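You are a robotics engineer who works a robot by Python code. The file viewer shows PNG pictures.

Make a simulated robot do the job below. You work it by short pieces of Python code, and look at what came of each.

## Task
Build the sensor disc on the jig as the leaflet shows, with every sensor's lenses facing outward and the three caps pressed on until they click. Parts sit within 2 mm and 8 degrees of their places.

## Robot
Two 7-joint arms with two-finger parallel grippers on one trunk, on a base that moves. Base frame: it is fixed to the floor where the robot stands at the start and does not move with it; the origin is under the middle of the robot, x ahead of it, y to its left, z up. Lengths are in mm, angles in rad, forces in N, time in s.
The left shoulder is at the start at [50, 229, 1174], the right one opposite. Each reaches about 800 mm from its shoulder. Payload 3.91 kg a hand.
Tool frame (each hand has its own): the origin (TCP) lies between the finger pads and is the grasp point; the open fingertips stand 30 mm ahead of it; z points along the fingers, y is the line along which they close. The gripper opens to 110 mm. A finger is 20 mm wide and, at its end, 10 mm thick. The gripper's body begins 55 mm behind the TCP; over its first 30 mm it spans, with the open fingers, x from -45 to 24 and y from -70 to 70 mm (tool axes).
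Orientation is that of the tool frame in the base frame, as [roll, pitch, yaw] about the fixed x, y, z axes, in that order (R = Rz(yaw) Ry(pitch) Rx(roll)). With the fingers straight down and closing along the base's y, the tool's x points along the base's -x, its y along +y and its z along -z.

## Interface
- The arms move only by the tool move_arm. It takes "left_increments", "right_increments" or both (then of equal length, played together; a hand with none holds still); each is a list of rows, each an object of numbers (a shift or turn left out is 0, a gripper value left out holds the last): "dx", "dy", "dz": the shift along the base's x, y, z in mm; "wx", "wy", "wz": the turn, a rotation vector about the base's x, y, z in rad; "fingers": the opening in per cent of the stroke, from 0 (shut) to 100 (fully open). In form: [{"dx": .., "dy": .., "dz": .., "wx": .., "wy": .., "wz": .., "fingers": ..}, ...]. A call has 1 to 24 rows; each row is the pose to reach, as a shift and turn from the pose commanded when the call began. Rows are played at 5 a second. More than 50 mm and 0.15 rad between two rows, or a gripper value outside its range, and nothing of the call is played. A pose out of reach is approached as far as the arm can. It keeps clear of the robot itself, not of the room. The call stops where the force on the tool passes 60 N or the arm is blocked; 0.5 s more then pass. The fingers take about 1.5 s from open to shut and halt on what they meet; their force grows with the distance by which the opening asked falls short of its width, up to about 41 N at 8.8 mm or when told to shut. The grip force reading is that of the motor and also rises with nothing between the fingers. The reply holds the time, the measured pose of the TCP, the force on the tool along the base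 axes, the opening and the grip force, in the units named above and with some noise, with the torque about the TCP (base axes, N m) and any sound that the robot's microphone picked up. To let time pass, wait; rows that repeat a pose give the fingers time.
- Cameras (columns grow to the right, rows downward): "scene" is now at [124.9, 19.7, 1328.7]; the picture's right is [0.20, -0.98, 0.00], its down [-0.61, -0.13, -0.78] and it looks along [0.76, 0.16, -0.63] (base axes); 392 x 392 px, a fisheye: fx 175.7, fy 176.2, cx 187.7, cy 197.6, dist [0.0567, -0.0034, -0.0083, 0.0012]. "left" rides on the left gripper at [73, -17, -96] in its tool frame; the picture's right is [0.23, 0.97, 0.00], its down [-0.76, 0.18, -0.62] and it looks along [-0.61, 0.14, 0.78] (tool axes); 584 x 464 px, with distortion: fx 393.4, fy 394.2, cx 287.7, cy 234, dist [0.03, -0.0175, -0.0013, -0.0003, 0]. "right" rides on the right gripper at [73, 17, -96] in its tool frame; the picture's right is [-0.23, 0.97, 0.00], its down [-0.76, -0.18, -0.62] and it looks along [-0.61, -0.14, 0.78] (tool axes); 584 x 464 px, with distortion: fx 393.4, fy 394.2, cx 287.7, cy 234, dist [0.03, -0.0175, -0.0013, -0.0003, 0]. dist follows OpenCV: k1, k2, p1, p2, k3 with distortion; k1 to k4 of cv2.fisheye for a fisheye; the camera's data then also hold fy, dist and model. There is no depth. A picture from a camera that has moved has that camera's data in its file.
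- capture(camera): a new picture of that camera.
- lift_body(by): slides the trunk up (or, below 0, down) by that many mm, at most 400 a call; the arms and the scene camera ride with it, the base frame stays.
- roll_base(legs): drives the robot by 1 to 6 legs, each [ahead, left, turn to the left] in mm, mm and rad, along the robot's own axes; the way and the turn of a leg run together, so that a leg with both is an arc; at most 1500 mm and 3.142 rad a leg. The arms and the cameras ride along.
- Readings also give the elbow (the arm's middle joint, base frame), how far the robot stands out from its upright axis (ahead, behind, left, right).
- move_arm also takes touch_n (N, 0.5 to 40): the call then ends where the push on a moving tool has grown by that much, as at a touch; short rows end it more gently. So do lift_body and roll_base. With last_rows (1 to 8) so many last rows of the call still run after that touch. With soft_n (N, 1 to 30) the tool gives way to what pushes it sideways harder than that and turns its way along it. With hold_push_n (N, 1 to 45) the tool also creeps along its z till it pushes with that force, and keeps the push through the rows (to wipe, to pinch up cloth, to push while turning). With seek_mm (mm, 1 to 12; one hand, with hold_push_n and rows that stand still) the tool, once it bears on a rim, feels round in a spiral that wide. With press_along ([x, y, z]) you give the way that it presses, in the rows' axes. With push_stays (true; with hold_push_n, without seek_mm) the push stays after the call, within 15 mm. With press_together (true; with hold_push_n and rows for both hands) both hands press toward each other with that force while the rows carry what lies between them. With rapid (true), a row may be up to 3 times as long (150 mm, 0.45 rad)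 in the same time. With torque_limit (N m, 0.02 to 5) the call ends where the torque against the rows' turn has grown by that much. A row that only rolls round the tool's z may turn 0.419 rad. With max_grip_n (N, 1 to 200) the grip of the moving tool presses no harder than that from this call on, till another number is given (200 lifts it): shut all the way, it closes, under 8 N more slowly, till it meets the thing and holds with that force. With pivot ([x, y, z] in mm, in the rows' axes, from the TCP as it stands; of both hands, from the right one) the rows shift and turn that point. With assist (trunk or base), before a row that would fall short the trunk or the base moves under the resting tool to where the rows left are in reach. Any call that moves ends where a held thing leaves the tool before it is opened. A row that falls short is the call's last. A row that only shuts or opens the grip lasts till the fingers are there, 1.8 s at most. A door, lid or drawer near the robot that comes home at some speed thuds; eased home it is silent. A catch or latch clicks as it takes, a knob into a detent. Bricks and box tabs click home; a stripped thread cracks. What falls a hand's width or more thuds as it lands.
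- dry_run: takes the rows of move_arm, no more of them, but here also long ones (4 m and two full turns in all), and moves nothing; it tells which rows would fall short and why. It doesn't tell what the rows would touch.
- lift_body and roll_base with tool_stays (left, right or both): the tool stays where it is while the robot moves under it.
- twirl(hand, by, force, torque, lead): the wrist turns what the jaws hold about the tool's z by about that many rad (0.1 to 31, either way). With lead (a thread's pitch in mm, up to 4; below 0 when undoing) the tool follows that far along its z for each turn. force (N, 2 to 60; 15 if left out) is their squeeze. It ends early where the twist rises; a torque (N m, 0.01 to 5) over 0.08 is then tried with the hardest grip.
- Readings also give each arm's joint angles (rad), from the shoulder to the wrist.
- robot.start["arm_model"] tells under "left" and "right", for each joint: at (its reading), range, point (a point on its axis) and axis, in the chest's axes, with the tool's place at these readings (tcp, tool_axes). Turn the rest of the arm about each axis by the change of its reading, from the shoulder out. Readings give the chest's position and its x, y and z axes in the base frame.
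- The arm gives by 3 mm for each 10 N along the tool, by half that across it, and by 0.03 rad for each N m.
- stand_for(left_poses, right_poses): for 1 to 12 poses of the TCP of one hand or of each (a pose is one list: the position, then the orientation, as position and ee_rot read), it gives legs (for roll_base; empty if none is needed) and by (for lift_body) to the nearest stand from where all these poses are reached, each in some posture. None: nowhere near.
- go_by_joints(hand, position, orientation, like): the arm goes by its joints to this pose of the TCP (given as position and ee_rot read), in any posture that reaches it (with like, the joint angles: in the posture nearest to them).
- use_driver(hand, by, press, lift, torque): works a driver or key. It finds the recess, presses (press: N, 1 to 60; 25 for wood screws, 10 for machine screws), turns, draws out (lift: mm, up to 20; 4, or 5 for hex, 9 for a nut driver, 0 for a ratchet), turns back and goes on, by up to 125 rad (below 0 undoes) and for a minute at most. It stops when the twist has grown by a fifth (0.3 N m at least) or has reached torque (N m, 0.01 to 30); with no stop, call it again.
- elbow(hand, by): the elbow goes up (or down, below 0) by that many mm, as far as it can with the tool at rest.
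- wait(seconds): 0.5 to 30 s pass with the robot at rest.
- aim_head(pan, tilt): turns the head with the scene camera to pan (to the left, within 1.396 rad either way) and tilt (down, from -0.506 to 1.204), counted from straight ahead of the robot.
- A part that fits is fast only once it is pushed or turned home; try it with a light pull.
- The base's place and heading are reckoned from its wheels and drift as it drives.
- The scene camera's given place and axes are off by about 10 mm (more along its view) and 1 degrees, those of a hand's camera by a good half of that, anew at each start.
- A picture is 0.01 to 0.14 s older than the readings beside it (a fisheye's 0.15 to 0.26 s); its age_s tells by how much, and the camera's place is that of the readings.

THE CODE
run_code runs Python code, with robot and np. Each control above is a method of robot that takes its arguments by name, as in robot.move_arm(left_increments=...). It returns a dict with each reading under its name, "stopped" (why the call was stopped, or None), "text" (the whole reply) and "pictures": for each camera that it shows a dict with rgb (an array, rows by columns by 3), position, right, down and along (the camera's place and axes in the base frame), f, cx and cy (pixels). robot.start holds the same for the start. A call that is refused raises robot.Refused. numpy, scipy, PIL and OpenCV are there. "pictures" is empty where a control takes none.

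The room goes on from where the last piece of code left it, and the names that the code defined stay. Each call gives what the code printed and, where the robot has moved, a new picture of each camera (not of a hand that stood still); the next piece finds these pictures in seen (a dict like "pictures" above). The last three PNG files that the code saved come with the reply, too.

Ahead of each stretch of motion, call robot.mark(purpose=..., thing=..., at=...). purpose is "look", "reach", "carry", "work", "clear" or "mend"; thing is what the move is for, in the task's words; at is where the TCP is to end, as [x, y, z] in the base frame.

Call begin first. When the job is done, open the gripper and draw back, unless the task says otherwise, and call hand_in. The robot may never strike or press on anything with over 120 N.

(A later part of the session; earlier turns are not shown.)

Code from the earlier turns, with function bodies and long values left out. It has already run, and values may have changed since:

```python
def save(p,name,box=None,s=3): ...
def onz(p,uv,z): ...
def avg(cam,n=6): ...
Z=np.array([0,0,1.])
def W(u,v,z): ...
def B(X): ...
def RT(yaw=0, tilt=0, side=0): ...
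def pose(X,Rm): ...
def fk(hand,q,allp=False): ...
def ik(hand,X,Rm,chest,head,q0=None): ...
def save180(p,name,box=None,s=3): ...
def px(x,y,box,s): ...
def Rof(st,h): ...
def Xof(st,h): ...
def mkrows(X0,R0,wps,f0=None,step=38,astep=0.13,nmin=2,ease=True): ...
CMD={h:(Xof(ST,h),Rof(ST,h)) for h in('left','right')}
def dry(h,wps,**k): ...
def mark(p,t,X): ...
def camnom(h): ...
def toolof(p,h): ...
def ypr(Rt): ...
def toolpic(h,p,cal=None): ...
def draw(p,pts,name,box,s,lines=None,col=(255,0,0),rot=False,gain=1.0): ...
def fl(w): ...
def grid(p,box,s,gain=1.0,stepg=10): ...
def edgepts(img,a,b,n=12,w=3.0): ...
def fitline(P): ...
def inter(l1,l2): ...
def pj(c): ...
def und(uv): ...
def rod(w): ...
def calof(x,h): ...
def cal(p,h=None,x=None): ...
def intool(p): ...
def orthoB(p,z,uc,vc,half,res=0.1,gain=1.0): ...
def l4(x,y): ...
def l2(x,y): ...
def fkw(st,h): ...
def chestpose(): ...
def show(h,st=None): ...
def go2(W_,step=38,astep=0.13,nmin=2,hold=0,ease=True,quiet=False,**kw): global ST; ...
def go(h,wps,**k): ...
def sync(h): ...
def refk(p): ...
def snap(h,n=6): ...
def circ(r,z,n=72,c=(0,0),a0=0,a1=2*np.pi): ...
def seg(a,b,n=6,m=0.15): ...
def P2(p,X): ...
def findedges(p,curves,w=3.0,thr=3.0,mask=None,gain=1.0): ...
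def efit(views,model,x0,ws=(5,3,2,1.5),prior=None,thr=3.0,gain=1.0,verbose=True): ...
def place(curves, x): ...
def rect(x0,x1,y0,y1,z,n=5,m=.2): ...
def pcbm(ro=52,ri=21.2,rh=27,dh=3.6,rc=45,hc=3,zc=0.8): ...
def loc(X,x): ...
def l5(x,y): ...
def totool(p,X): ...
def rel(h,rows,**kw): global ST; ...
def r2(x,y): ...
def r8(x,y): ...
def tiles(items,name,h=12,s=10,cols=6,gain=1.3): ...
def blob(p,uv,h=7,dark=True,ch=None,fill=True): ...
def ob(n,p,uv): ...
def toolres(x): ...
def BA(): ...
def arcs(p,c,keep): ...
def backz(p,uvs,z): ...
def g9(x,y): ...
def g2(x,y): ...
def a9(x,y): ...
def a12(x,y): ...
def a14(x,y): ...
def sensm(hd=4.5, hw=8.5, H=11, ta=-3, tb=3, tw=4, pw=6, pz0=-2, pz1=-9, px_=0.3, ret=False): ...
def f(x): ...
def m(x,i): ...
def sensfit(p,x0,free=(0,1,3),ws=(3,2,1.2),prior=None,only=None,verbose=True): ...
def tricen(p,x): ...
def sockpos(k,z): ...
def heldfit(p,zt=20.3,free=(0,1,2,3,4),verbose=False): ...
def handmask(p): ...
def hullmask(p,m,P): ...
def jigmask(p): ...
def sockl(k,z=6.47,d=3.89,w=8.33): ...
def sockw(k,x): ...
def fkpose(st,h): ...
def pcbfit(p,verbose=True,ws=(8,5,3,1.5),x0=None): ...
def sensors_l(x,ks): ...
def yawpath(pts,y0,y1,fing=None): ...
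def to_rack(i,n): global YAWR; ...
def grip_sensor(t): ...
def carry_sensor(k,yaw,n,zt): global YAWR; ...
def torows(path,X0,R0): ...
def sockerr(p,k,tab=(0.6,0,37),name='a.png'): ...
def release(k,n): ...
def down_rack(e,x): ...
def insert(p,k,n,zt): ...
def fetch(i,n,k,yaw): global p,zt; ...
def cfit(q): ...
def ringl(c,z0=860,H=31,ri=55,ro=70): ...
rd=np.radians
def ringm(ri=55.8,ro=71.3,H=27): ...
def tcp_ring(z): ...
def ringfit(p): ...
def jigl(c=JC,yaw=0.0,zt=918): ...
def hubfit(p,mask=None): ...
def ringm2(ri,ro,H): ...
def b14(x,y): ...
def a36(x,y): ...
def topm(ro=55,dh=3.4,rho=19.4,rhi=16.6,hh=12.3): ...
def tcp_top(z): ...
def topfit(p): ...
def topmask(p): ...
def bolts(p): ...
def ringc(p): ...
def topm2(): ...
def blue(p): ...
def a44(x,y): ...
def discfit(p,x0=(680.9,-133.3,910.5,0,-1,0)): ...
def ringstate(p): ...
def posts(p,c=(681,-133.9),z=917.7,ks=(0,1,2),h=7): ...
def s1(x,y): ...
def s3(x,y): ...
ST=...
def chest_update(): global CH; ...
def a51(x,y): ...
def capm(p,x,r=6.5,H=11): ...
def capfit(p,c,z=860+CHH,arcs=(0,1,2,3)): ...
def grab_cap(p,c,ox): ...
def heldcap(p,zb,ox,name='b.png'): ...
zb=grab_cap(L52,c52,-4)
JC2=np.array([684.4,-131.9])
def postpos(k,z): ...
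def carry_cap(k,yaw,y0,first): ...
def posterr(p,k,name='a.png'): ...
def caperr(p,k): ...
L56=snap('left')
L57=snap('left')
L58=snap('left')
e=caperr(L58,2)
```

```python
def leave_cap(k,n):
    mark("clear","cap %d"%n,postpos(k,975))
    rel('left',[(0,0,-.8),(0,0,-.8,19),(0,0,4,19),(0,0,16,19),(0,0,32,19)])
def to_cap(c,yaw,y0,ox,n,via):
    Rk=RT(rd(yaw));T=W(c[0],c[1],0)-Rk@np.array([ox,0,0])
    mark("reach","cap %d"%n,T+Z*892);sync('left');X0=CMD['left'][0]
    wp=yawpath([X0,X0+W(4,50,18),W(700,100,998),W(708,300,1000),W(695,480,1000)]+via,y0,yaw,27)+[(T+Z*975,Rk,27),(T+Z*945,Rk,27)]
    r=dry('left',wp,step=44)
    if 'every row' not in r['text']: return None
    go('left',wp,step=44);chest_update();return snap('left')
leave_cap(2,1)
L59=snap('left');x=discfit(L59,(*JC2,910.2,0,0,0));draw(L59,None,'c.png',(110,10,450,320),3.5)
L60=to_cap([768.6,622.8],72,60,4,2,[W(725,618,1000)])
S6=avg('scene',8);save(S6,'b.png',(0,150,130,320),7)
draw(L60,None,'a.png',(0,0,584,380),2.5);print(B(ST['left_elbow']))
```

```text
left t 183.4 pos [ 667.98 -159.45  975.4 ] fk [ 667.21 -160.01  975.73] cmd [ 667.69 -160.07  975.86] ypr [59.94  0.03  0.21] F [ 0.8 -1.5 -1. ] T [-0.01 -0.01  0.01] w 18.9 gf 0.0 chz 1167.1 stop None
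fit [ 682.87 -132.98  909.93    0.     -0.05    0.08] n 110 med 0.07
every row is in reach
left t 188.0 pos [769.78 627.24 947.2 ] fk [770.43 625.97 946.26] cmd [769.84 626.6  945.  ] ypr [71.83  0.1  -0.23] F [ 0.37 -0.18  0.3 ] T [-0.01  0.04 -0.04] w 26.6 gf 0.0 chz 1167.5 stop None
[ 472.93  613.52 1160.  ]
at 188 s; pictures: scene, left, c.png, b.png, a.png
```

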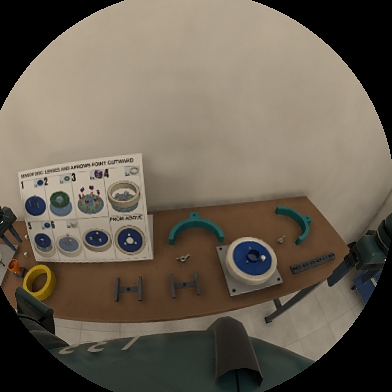

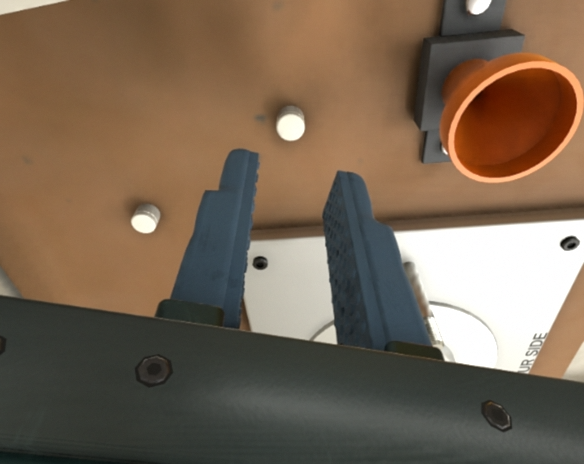

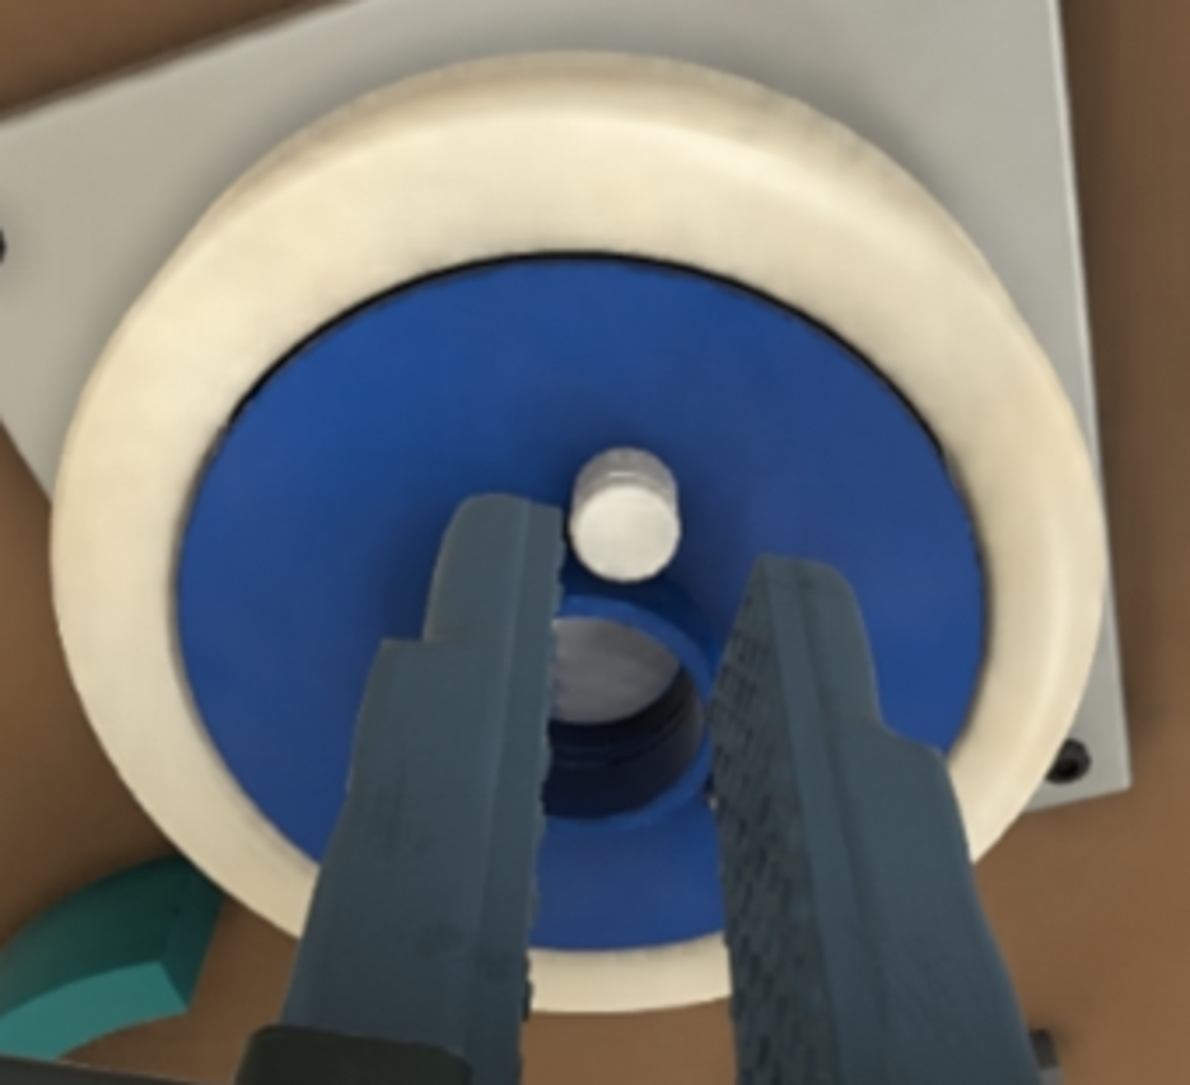

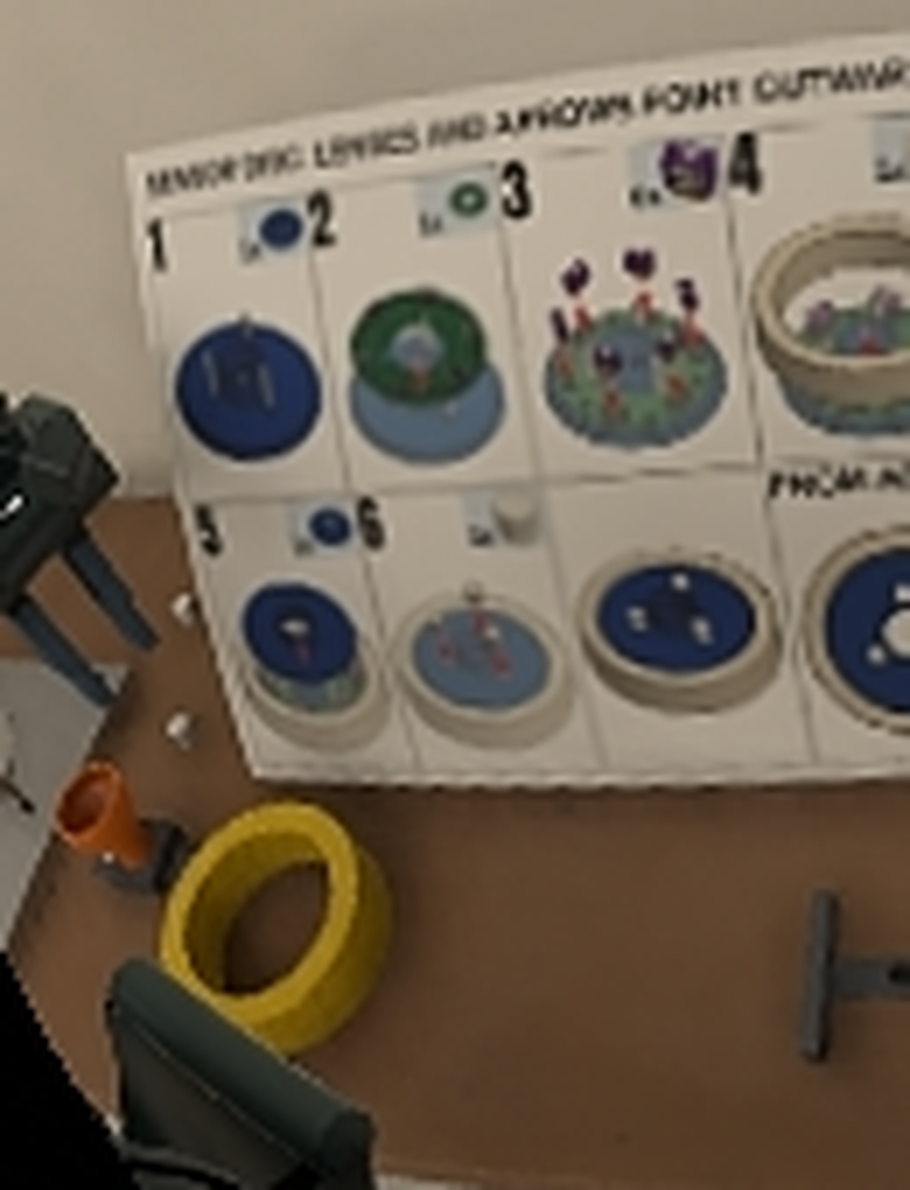

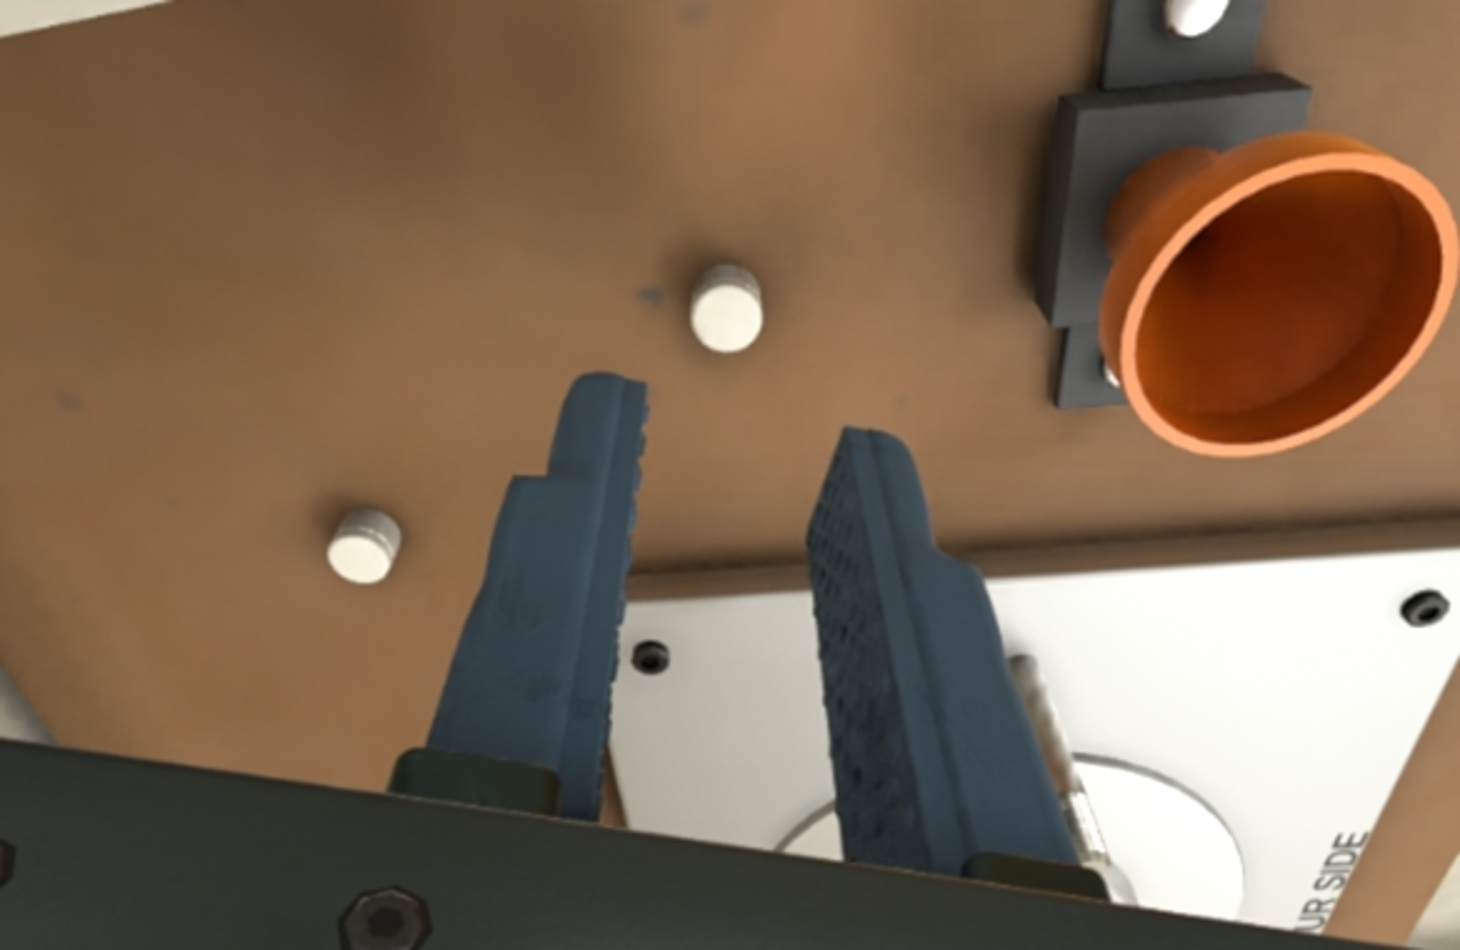

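```python
def capfind(p,c): return capfit(p,B(onz(p,blob(p,P2(p,W(c[0],c[1],865.5))[0],26,False,2),865.5)))
cBn=capfind(L60,[768.6,622.8]);cCn=capfind(L60,[849,669.4])
Rk=RT(rd(72));sync('left');T=W(*cBn,0)-Rk@np.array([4,0,0])
go('left',[(T+Z*911,Rk)],step=12,touch_n=5)
if not ST['stopped']:
    L61=snap('left');c=capfind(L61,cBn);zb=grab_cap(L61,c,4);print(zb)
    if zb:
        JC2=np.array([683.6,-132.6])
        mark("carry","cap 2",postpos(0,942))
        sync('left');rel('left',[(0,0,6),(0,0,20),(0,0,40)])
        L62=snap('left');CT=heldcap(L62,zb,4)
```

```text
fit [770.79 623.53] n 53 med 0.1
fit [854.32 671.12] n 54 med 0.13
left t 189.8 pos [773.12 627.54 910.  ] fk [771.78 627.43 909.7 ] cmd [772.03 627.33 911.  ] ypr [71.89  0.01 -0.15] F [-0.41 -0.01 -0.3 ] T [-0.01 -0.03  0.03] w 26.6 gf 0.1 chz 1166.8 stop None
fit [769.95 624.41] n 54 med 0.08
err [ -0.67   0.82 -17.7 ]
left t 191.3 pos [771.98 627.48 891.9 ] fk [770.89 628.32 892.24] cmd [771.25 628.08 892.  ] ypr [72.2  -0.3  -0.11] F [ 0.18  0.37 -0.5 ] T [0. 0. 0.] w 19.5 gf 0.0 chz 1166.8 stop None
fit [769.98 624.15] n 53 med 0.12
cap foot in tool [ 4.42 -0.34 32.22]
left t 192.0 pos [771.98 627.48 891.9 ] fk [770.89 628.32 892.2 ] cmd [771.25 628.08 892.  ] ypr [72.2  -0.3  -0.11] F [-0.69 -0.36 -0.3 ] T [ 0.    0.01 -0.02] w 11.4 gf 41.0 chz 1166.8 stop None
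32.198844661277846
left t 193.1 pos [770.85 627.01 932.7 ] fk [770.72 627.69 932.47] cmd [770.89 628.32 932.2 ] ypr [72.22 -0.32 -0.14] F [-0.03 -0.61 -0.1 ] T [ 0.02  0.01 -0.03] w 11.4 gf 41.1 chz 1166.8 stop None
fit [769.54 623.58] n 40 med 0.25
held foot [ 4.45 -0.05 32.2 ]
at 193 s; pictures: scene, left, b.png
```

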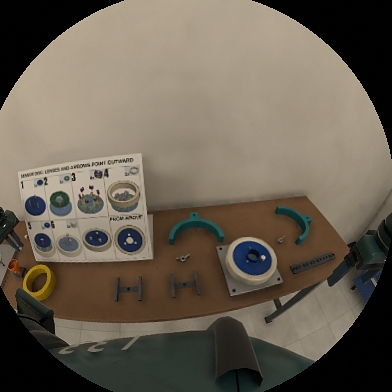

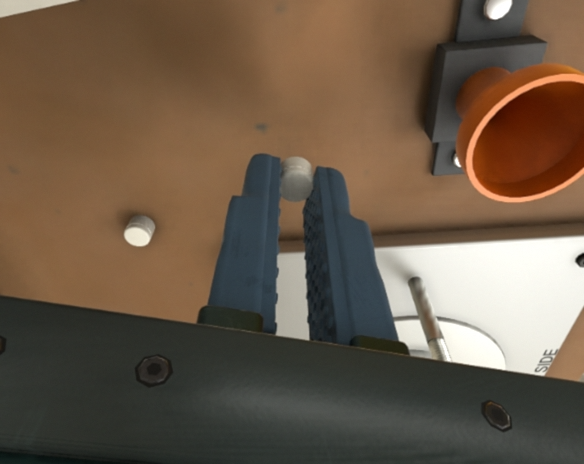

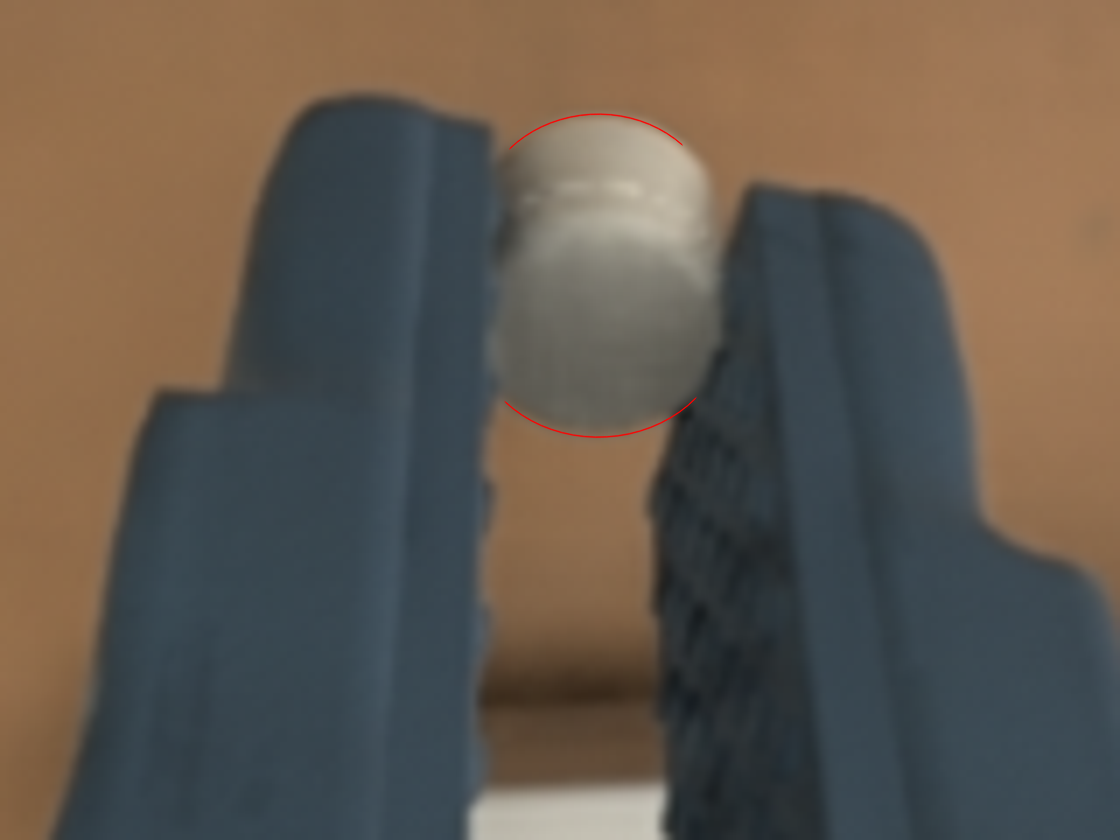

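```python
L63=carry_cap(0,0,72,[W(768,627,975),W(725,618,1000),W(695,480,1000)])
CT=heldcap(L63,zb,4,None)
e=posterr(L63,0);e=caperr(L63,0)
```

```text
every row is in reach
left t 197.7 pos [ 715.32 -132.27  966.8 ] fk [ 714.87 -132.42  967.95] cmd [ 715.05 -132.36  968.2 ] ypr [0.24 0.39 0.05] F [-0.62 -0.48 -0.6 ] T [-0.02  0.02  0.04] w 11.4 gf 41.6 chz 1164.3 stop None
fit [ 710.29 -132.64] n 40 med 0.14
held foot [ 4.36 -0.15 32.2 ]
post [ 710.2  -132.46  917.7 ] err [ -0.09   0.19 -18.09]
fit [ 683.31 -132.61  910.69] n 63 med 0.0
err to seat [ -0.23   0.09 -25.09]
at 198 s; pictures: scene, left, a.png
```

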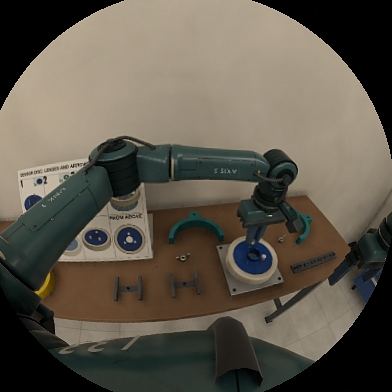

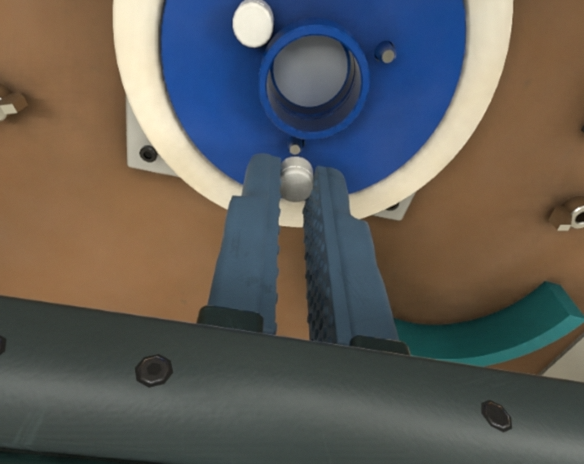

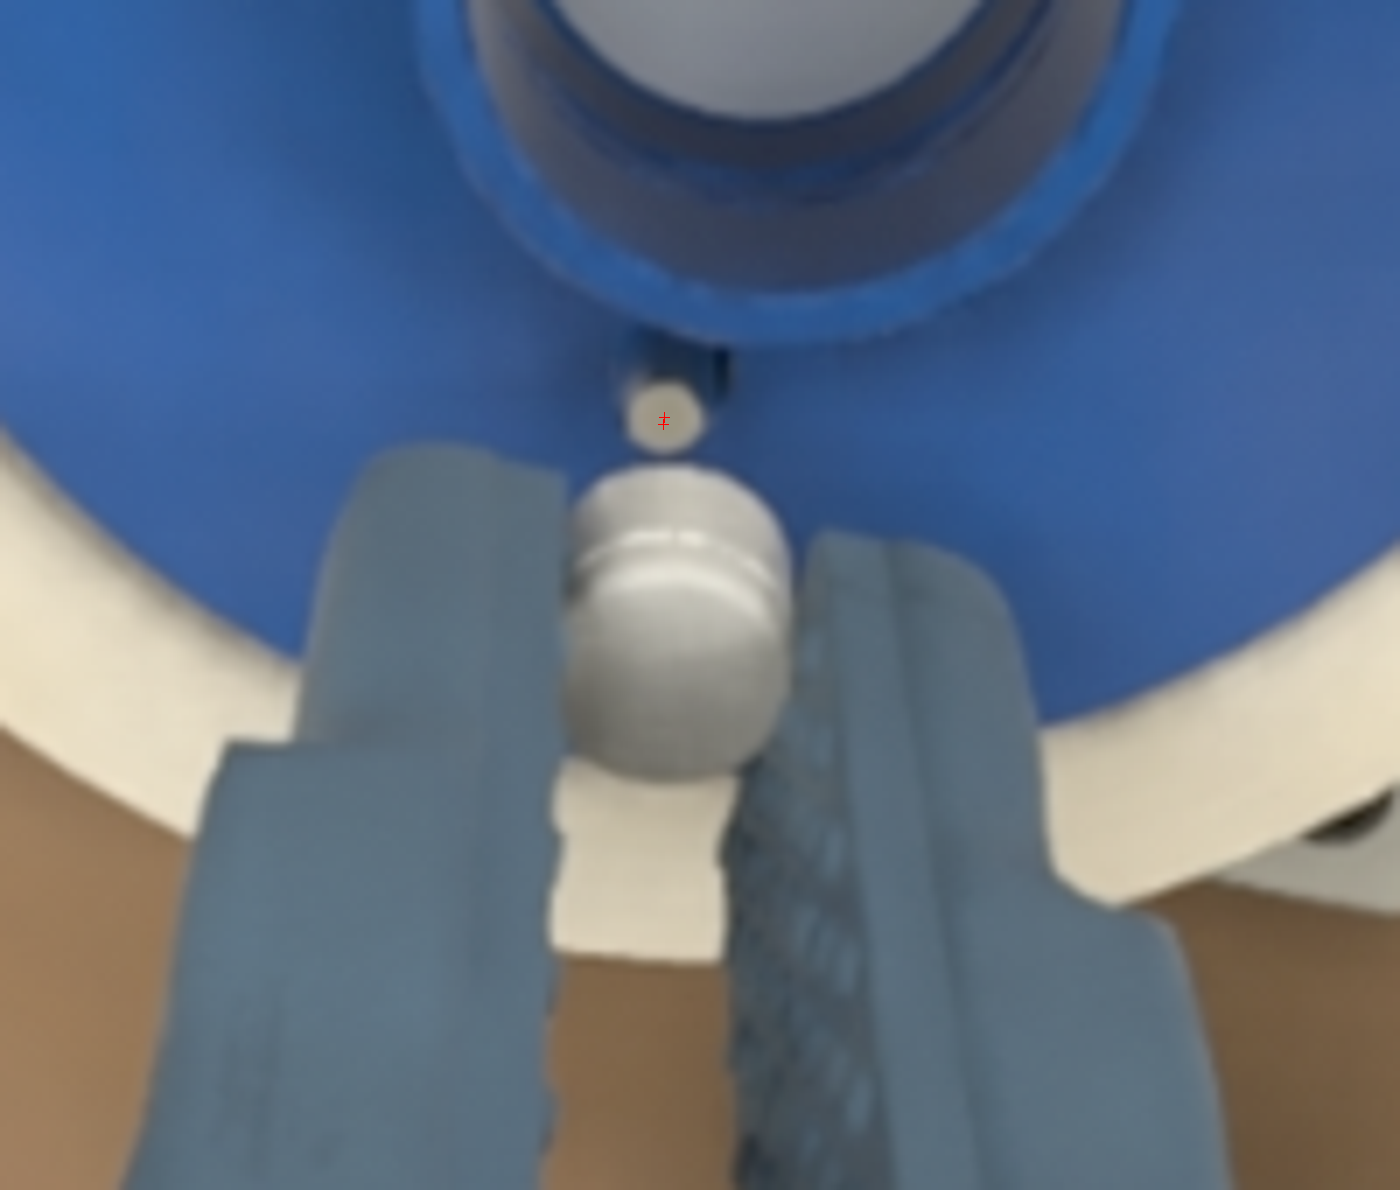

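```python
def seat_cap(k,n,e,ox):
    e=e.copy();e[:2]*=.85
    sync('left');rel('left',[(e[0],e[1],-2),(e[0],e[1],-6),(e[0],e[1],-10.5),(e[0],e[1],e[2]+12.3),(e[0],e[1],e[2]+10.8)],touch_n=4)
    p=snap('left');e=caperr(p,k)
    if ST['stopped'] or np.abs(e[:2]).max()>1.8: return False
    mark("work","cap %d"%n,postpos(k,941.5))
    e[:2]*=.7;sync('left');D=-e[2]+2.5
    rel('left',[(e[0],e[1],-z) for z in np.arange(1,D+.1,1)],touch_n=6)
    p=snap('left');e=caperr(p,k);heldcap(p,zb,ox,None);draw(p,None,'a.png',(200,70,400,260),6,gain=1.3)
    if e[2]<-3: return False
    rel('left',[(0,0,-z) for z in np.arange(1.25,11.3,1.25)],touch_n=24);snapd='snap' in ST['text'] or 'click' in ST['text']
    p=snap('left');e=caperr(p,k);heldcap(p,zb,ox,None);draw(p,None,'a.png',(200,70,400,260),6,gain=1.3)
    return snapd
ok=seat_cap(0,2,e,4);print(ok)
```

```text
left t 199.0 pos [ 716.98 -132.63  954.4 ] fk [ 715.78 -132.63  954.03] cmd [ 714.68 -132.43  953.66] ypr [0.2  0.3  0.19] F [ 0.11  0.49 -0.8 ] T [ 0.02 -0.   -0.03] w 11.4 gf 40.9 chz 1164.3 stop None
fit [ 683.53 -132.13  910.85] n 63 med 0.01
err to seat [ -0.97   0.61 -11.  ]
left t 202.1 pos [ 714.29 -131.33  945.5 ] fk [ 715.08 -131.92  945.37] cmd [ 715.08 -131.92  945.37] ypr [0.28 0.36 0.06] F [ 0.43 -0.4   1.2 ] T [-0.03  0.04 -0.01] w 11.4 gf 40.8 chz 1164.3 stop stopped in row 13 (left hand): the force on the tool changed by as much as was asked; the commanded pose now lies on the row's line, as far along as the tool got
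    ["stopped in row 13 (left hand): the force on the tool changed by as much as was asked; the commanded pose now lies on the row's line, as far along as the tool got"]
fit [ 683.71 -132.55  911.22] n 65 med 0.01
err to seat [-0.05 -0.44 -1.98]
fit [ 710.72 -132.34] n 38 med 0.25
held foot [ 4.16 -0.42 32.2 ]
left t 204.2 pos [ 714.4  -131.76  942.4 ] fk [ 715.36 -132.64  942.79] cmd [ 715.08 -131.92  934.12] ypr [-0.04  0.12  0.05] F [ 0.36  2.58 23.1 ] T [0.04 0.1  0.01] w 11.4 gf 40.6 chz 1163.5 stop None
    ['heard: snap']
fit [ 684.26 -132.77  909.93] n 65 med 0.0
err to seat [ 0.08  0.03 -0.68]
fit [ 711.24 -133.13] n 30 med 0.17
held foot [ 4.05 -0.52 32.2 ]
True
at 204 s; pictures: scene, left, a.png
```

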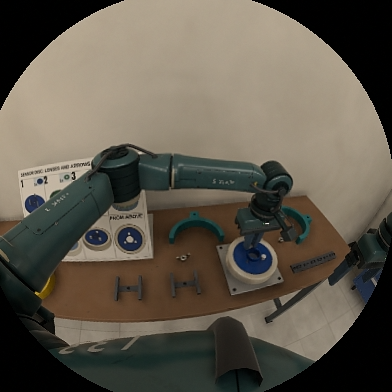

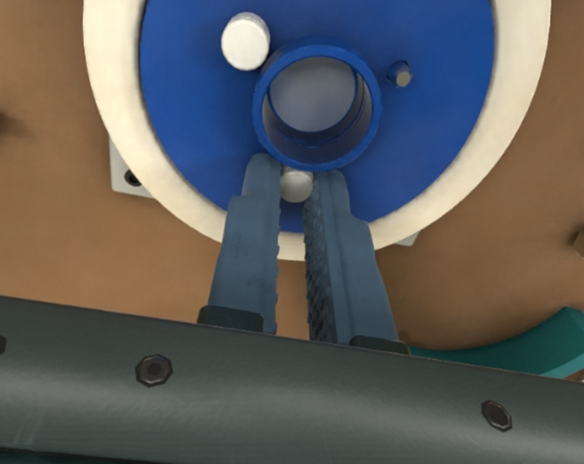

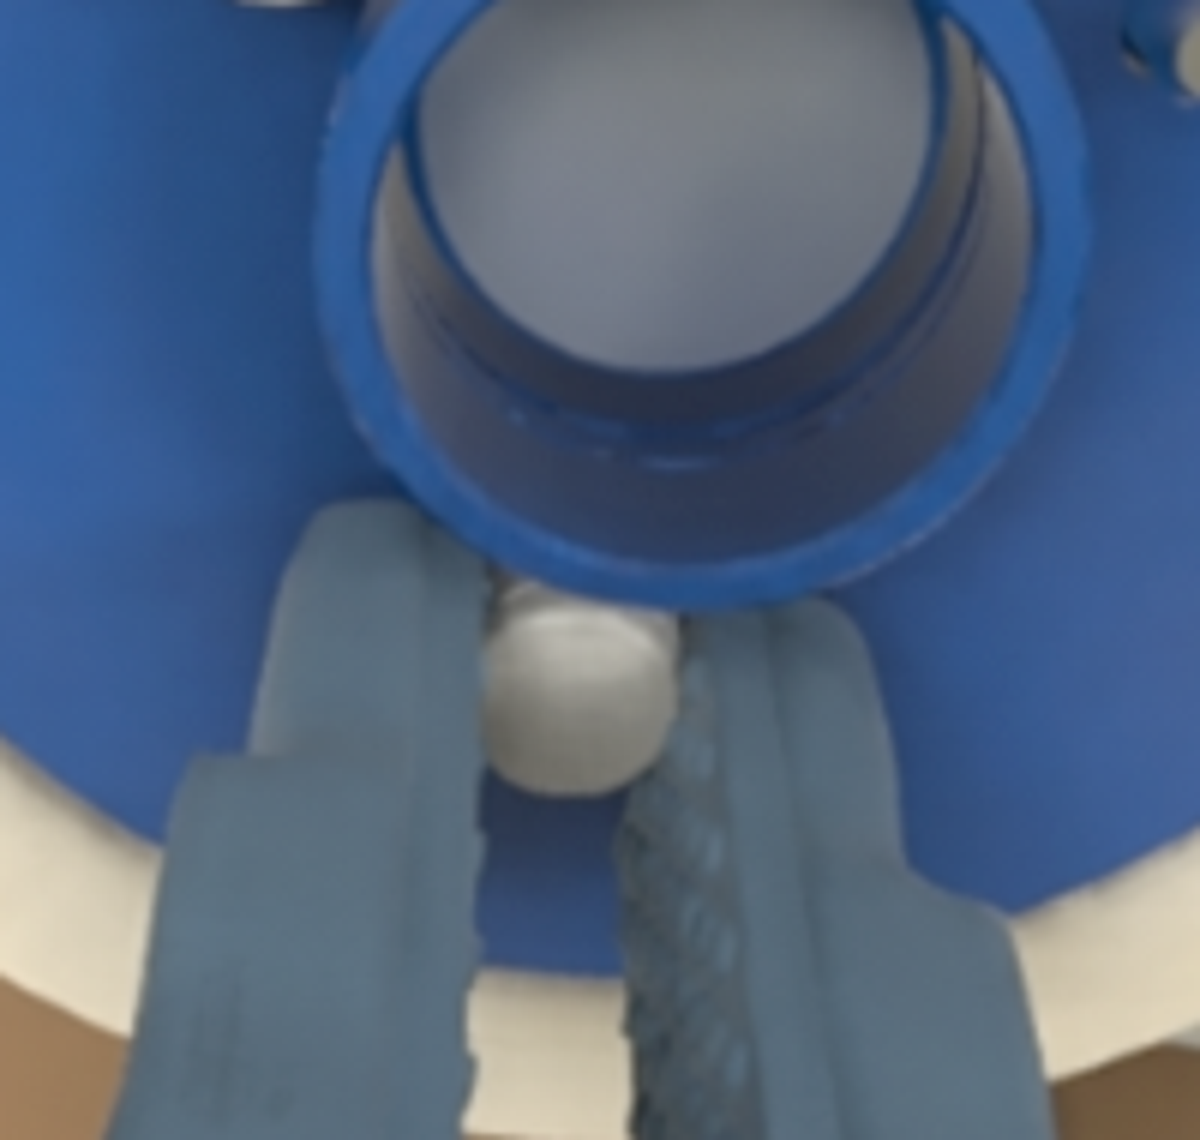

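```python
rel('left',[(0,0,z) for z in (4,8,10,11,11.7,11.7,11.7)])
p=snap('left');e=caperr(p,0)
if e[2]>-1.4:
    leave_cap(0,2)
    L64=snap('left');x=discfit(L64,(*JC2,910.2,0,0,0));draw(L64,None,'c.png',(110,0,520,260),3.5)
    L65=to_cap([853.5,671.3],40,0,-4,3,[W(715,610,1000),W(790,680,1000)])
    if L65 is not None:
        S6=avg('scene',8);save(S6,'b.png',(0,150,130,320),7)
        draw(L65,None,'a.png',(0,0,584,380),2.5);print(B(ST['left_elbow']),ST['left_joint angles'],B(L65['position']))
```

```text
left t 205.7 pos [ 714.86 -131.55  942.5 ] fk [ 714.56 -131.87  942.86] cmd [ 715.08 -131.92  945.82] ypr [-0.2   0.15  0.01] F [-2.56 -0.47 -3.3 ] T [-0.1  -0.01  0.01] w 11.4 gf 41.2 chz 1162.4 stop None
fit [ 683.52 -132.    909.93] n 66 med 0.01
err to seat [ 0.16  0.05 -0.74]
left t 207.4 pos [ 716.7  -131.54  976.9 ] fk [ 715.66 -132.    976.81] cmd [ 715.08 -131.92  977.82] ypr [0.   0.21 0.04] F [-0.11  0.43  0.  ] T [0.02 0.01 0.  ] w 19.7 gf 0.1 chz 1162.4 stop None
fit [ 683.63 -132.33  910.25   -0.     -0.41    0.21] n 94 med 0.01
every row is in reach
left t 212.4 pos [847.75 670.19 945.3 ] fk [848.02 670.89 944.64] cmd [850.44 668.73 945.  ] ypr [39.91  0.17  0.35] F [1.09 0.79 0.5 ] T [ 0.    0.   -0.05] w 26.6 gf 0.1 chz 1162.5 stop None
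[ 559.    598.96 1162.2 ] [1.529, 1.66, -1.635, 1.138, -1.527, 1.482, -2.625] [ 804.72  609.84 1039.09]
at 212 s; pictures: scene, left, c.png, b.png, a.png
```

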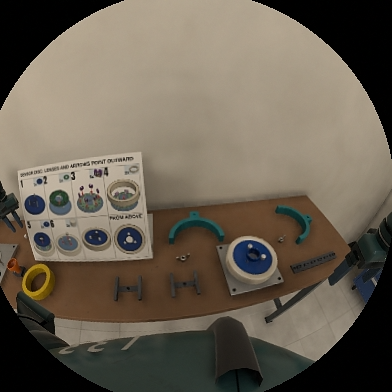

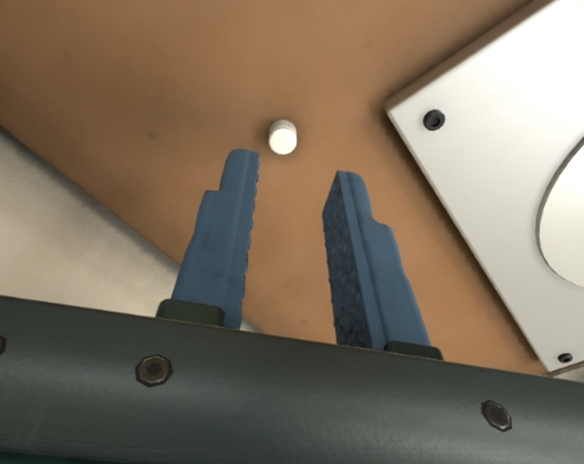

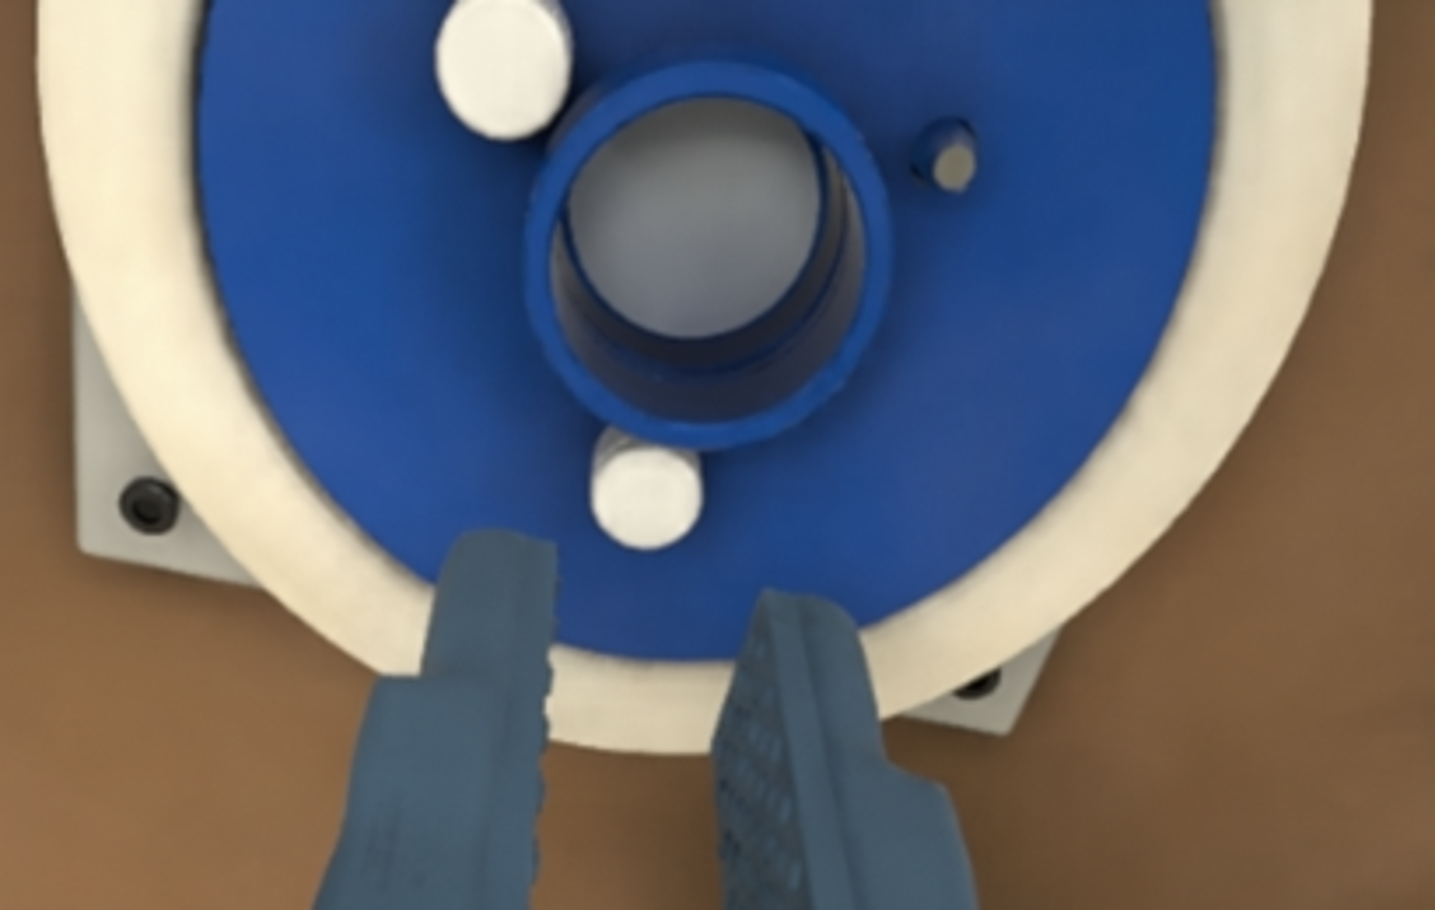

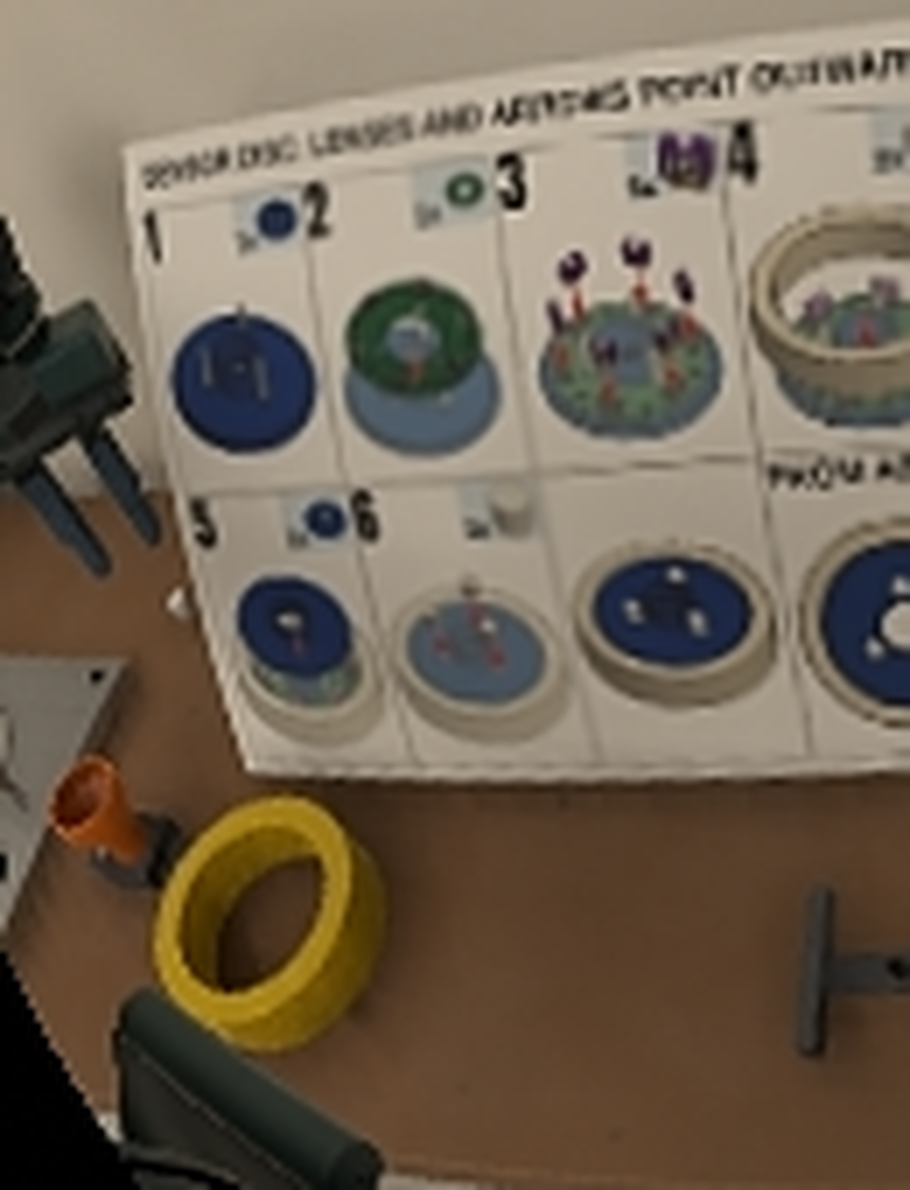

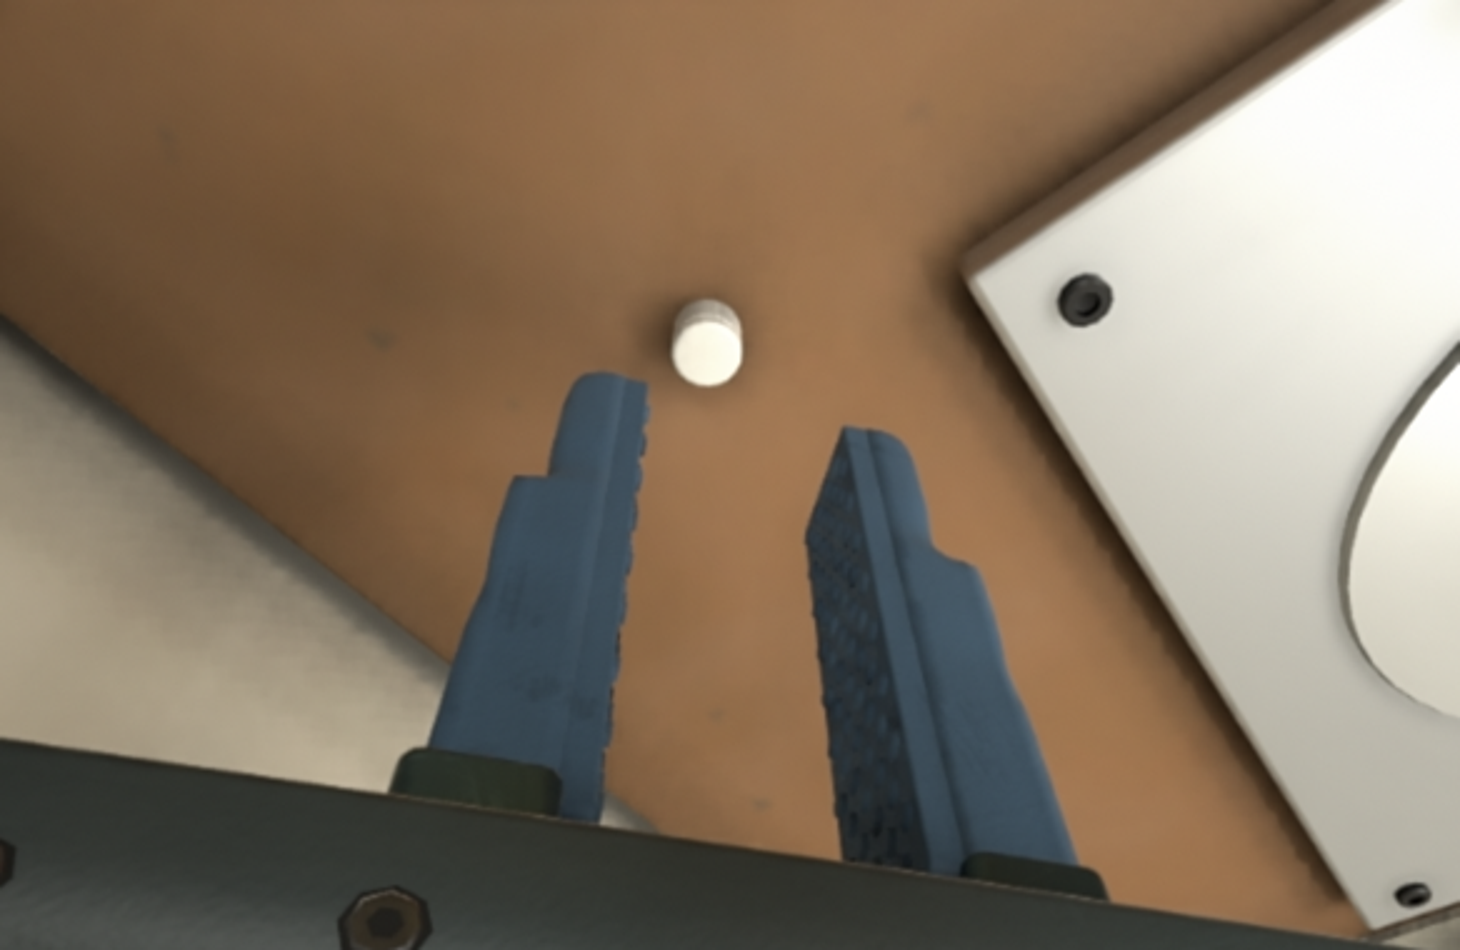

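```python
c=capfind(L65,[853.5,671.3])
Rk=RT(rd(40));sync('left');T=W(*c,0)-Rk@np.array([-4,0,0])
go('left',[(T+Z*911,Rk)],step=12,touch_n=5)
L68=None
if not ST['stopped']:
    L66=snap('left');c=capfind(L66,c);zb=grab_cap(L66,c,-4);print(zb)
    if zb:
        mark("carry","cap 3",postpos(1,942))
        sync('left');rel('left',[(0,0,6),(0,0,20),(0,0,40)])
        L67=snap('left');CT=heldcap(L67,zb,-4)
        if 10.5<ST['left_grip_width']<13:
            L68=carry_cap(1,-60,40,[W(845,673,975),W(790,680,1000),W(715,610,1000),W(695,480,1000)])
if L68 is not None:
    CT=heldcap(L68,zb,-4,None);e=posterr(L68,1);e=caperr(L68,1)
```

```text
fit [852.89 671.65] n 54 med 0.11
left t 214.2 pos [851.21 667.29 911.3 ] fk [851.7  667.36 911.46] cmd [849.82 669.08 911.  ] ypr [39.89 -0.28 -0.19] F [-0.02 -0.1  -0.3 ] T [-0.    0.03  0.  ] w 26.6 gf 0.0 chz 1162.5 stop None
fit [853.47 671.33] n 54 med 0.11
err [ -1.48   1.39 -19.48]
left t 215.7 pos [850.72 668.32 891.  ] fk [848.94 669.19 891.3 ] cmd [850.51 668.47 891.98] ypr [39.87 -0.18  0.04] F [-0.22 -0.57  0.4 ] T [-0.02 -0.03  0.01] w 20.3 gf 0.0 chz 1162.5 stop None
fit [851.91 671.91] n 54 med 0.23
cap foot in tool [-3.92  0.16 31.31]
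left t 216.4 pos [850.8 668.2 891. ] fk [848.94 669.19 891.3 ] cmd [850.51 668.47 891.98] ypr [39.87 -0.18  0.04] F [-0.22 -0.06  0.1 ] T [ 0.03 -0.03  0.01] w 11.7 gf 40.7 chz 1162.5 stop None
31.312417572547005
left t 217.5 pos [849.55 668.58 932.6 ] fk [849.43 667.91 931.38] cmd [848.94 669.19 931.3 ] ypr [39.89 -0.21 -0.1 ] F [ 0.42 -0.91  0.2 ] T [0.03 0.03 0.  ] w 11.7 gf 41.3 chz 1162.4 stop None
fit [852.86 670.48] n 38 med 0.2
held foot [-4.17 -0.18 31.31]
every row is in reach
left t 222.6 pos [ 669.74 -105.09  969.  ] fk [ 669.33 -104.25  968.54] cmd [ 668.01 -105.61  967.31] ypr [-59.59   0.19   0.08] F [-0.57 -0.28  0.5 ] T [-0.02  0.01 -0.03] w 11.7 gf 40.5 chz 1163.6 stop None
fit [ 671.24 -107.88] n 36 med 0.09
held foot [-4.15 -0.25 31.31]
post [ 670.14 -108.42  917.7 ] err [ -1.09  -0.54 -19.5 ]
fit [ 684.39 -131.    910.17] n 93 med 0.0
err to seat [ -0.7   -0.12 -27.03]
at 223 s; pictures: scene, left, b.png, a.png
```

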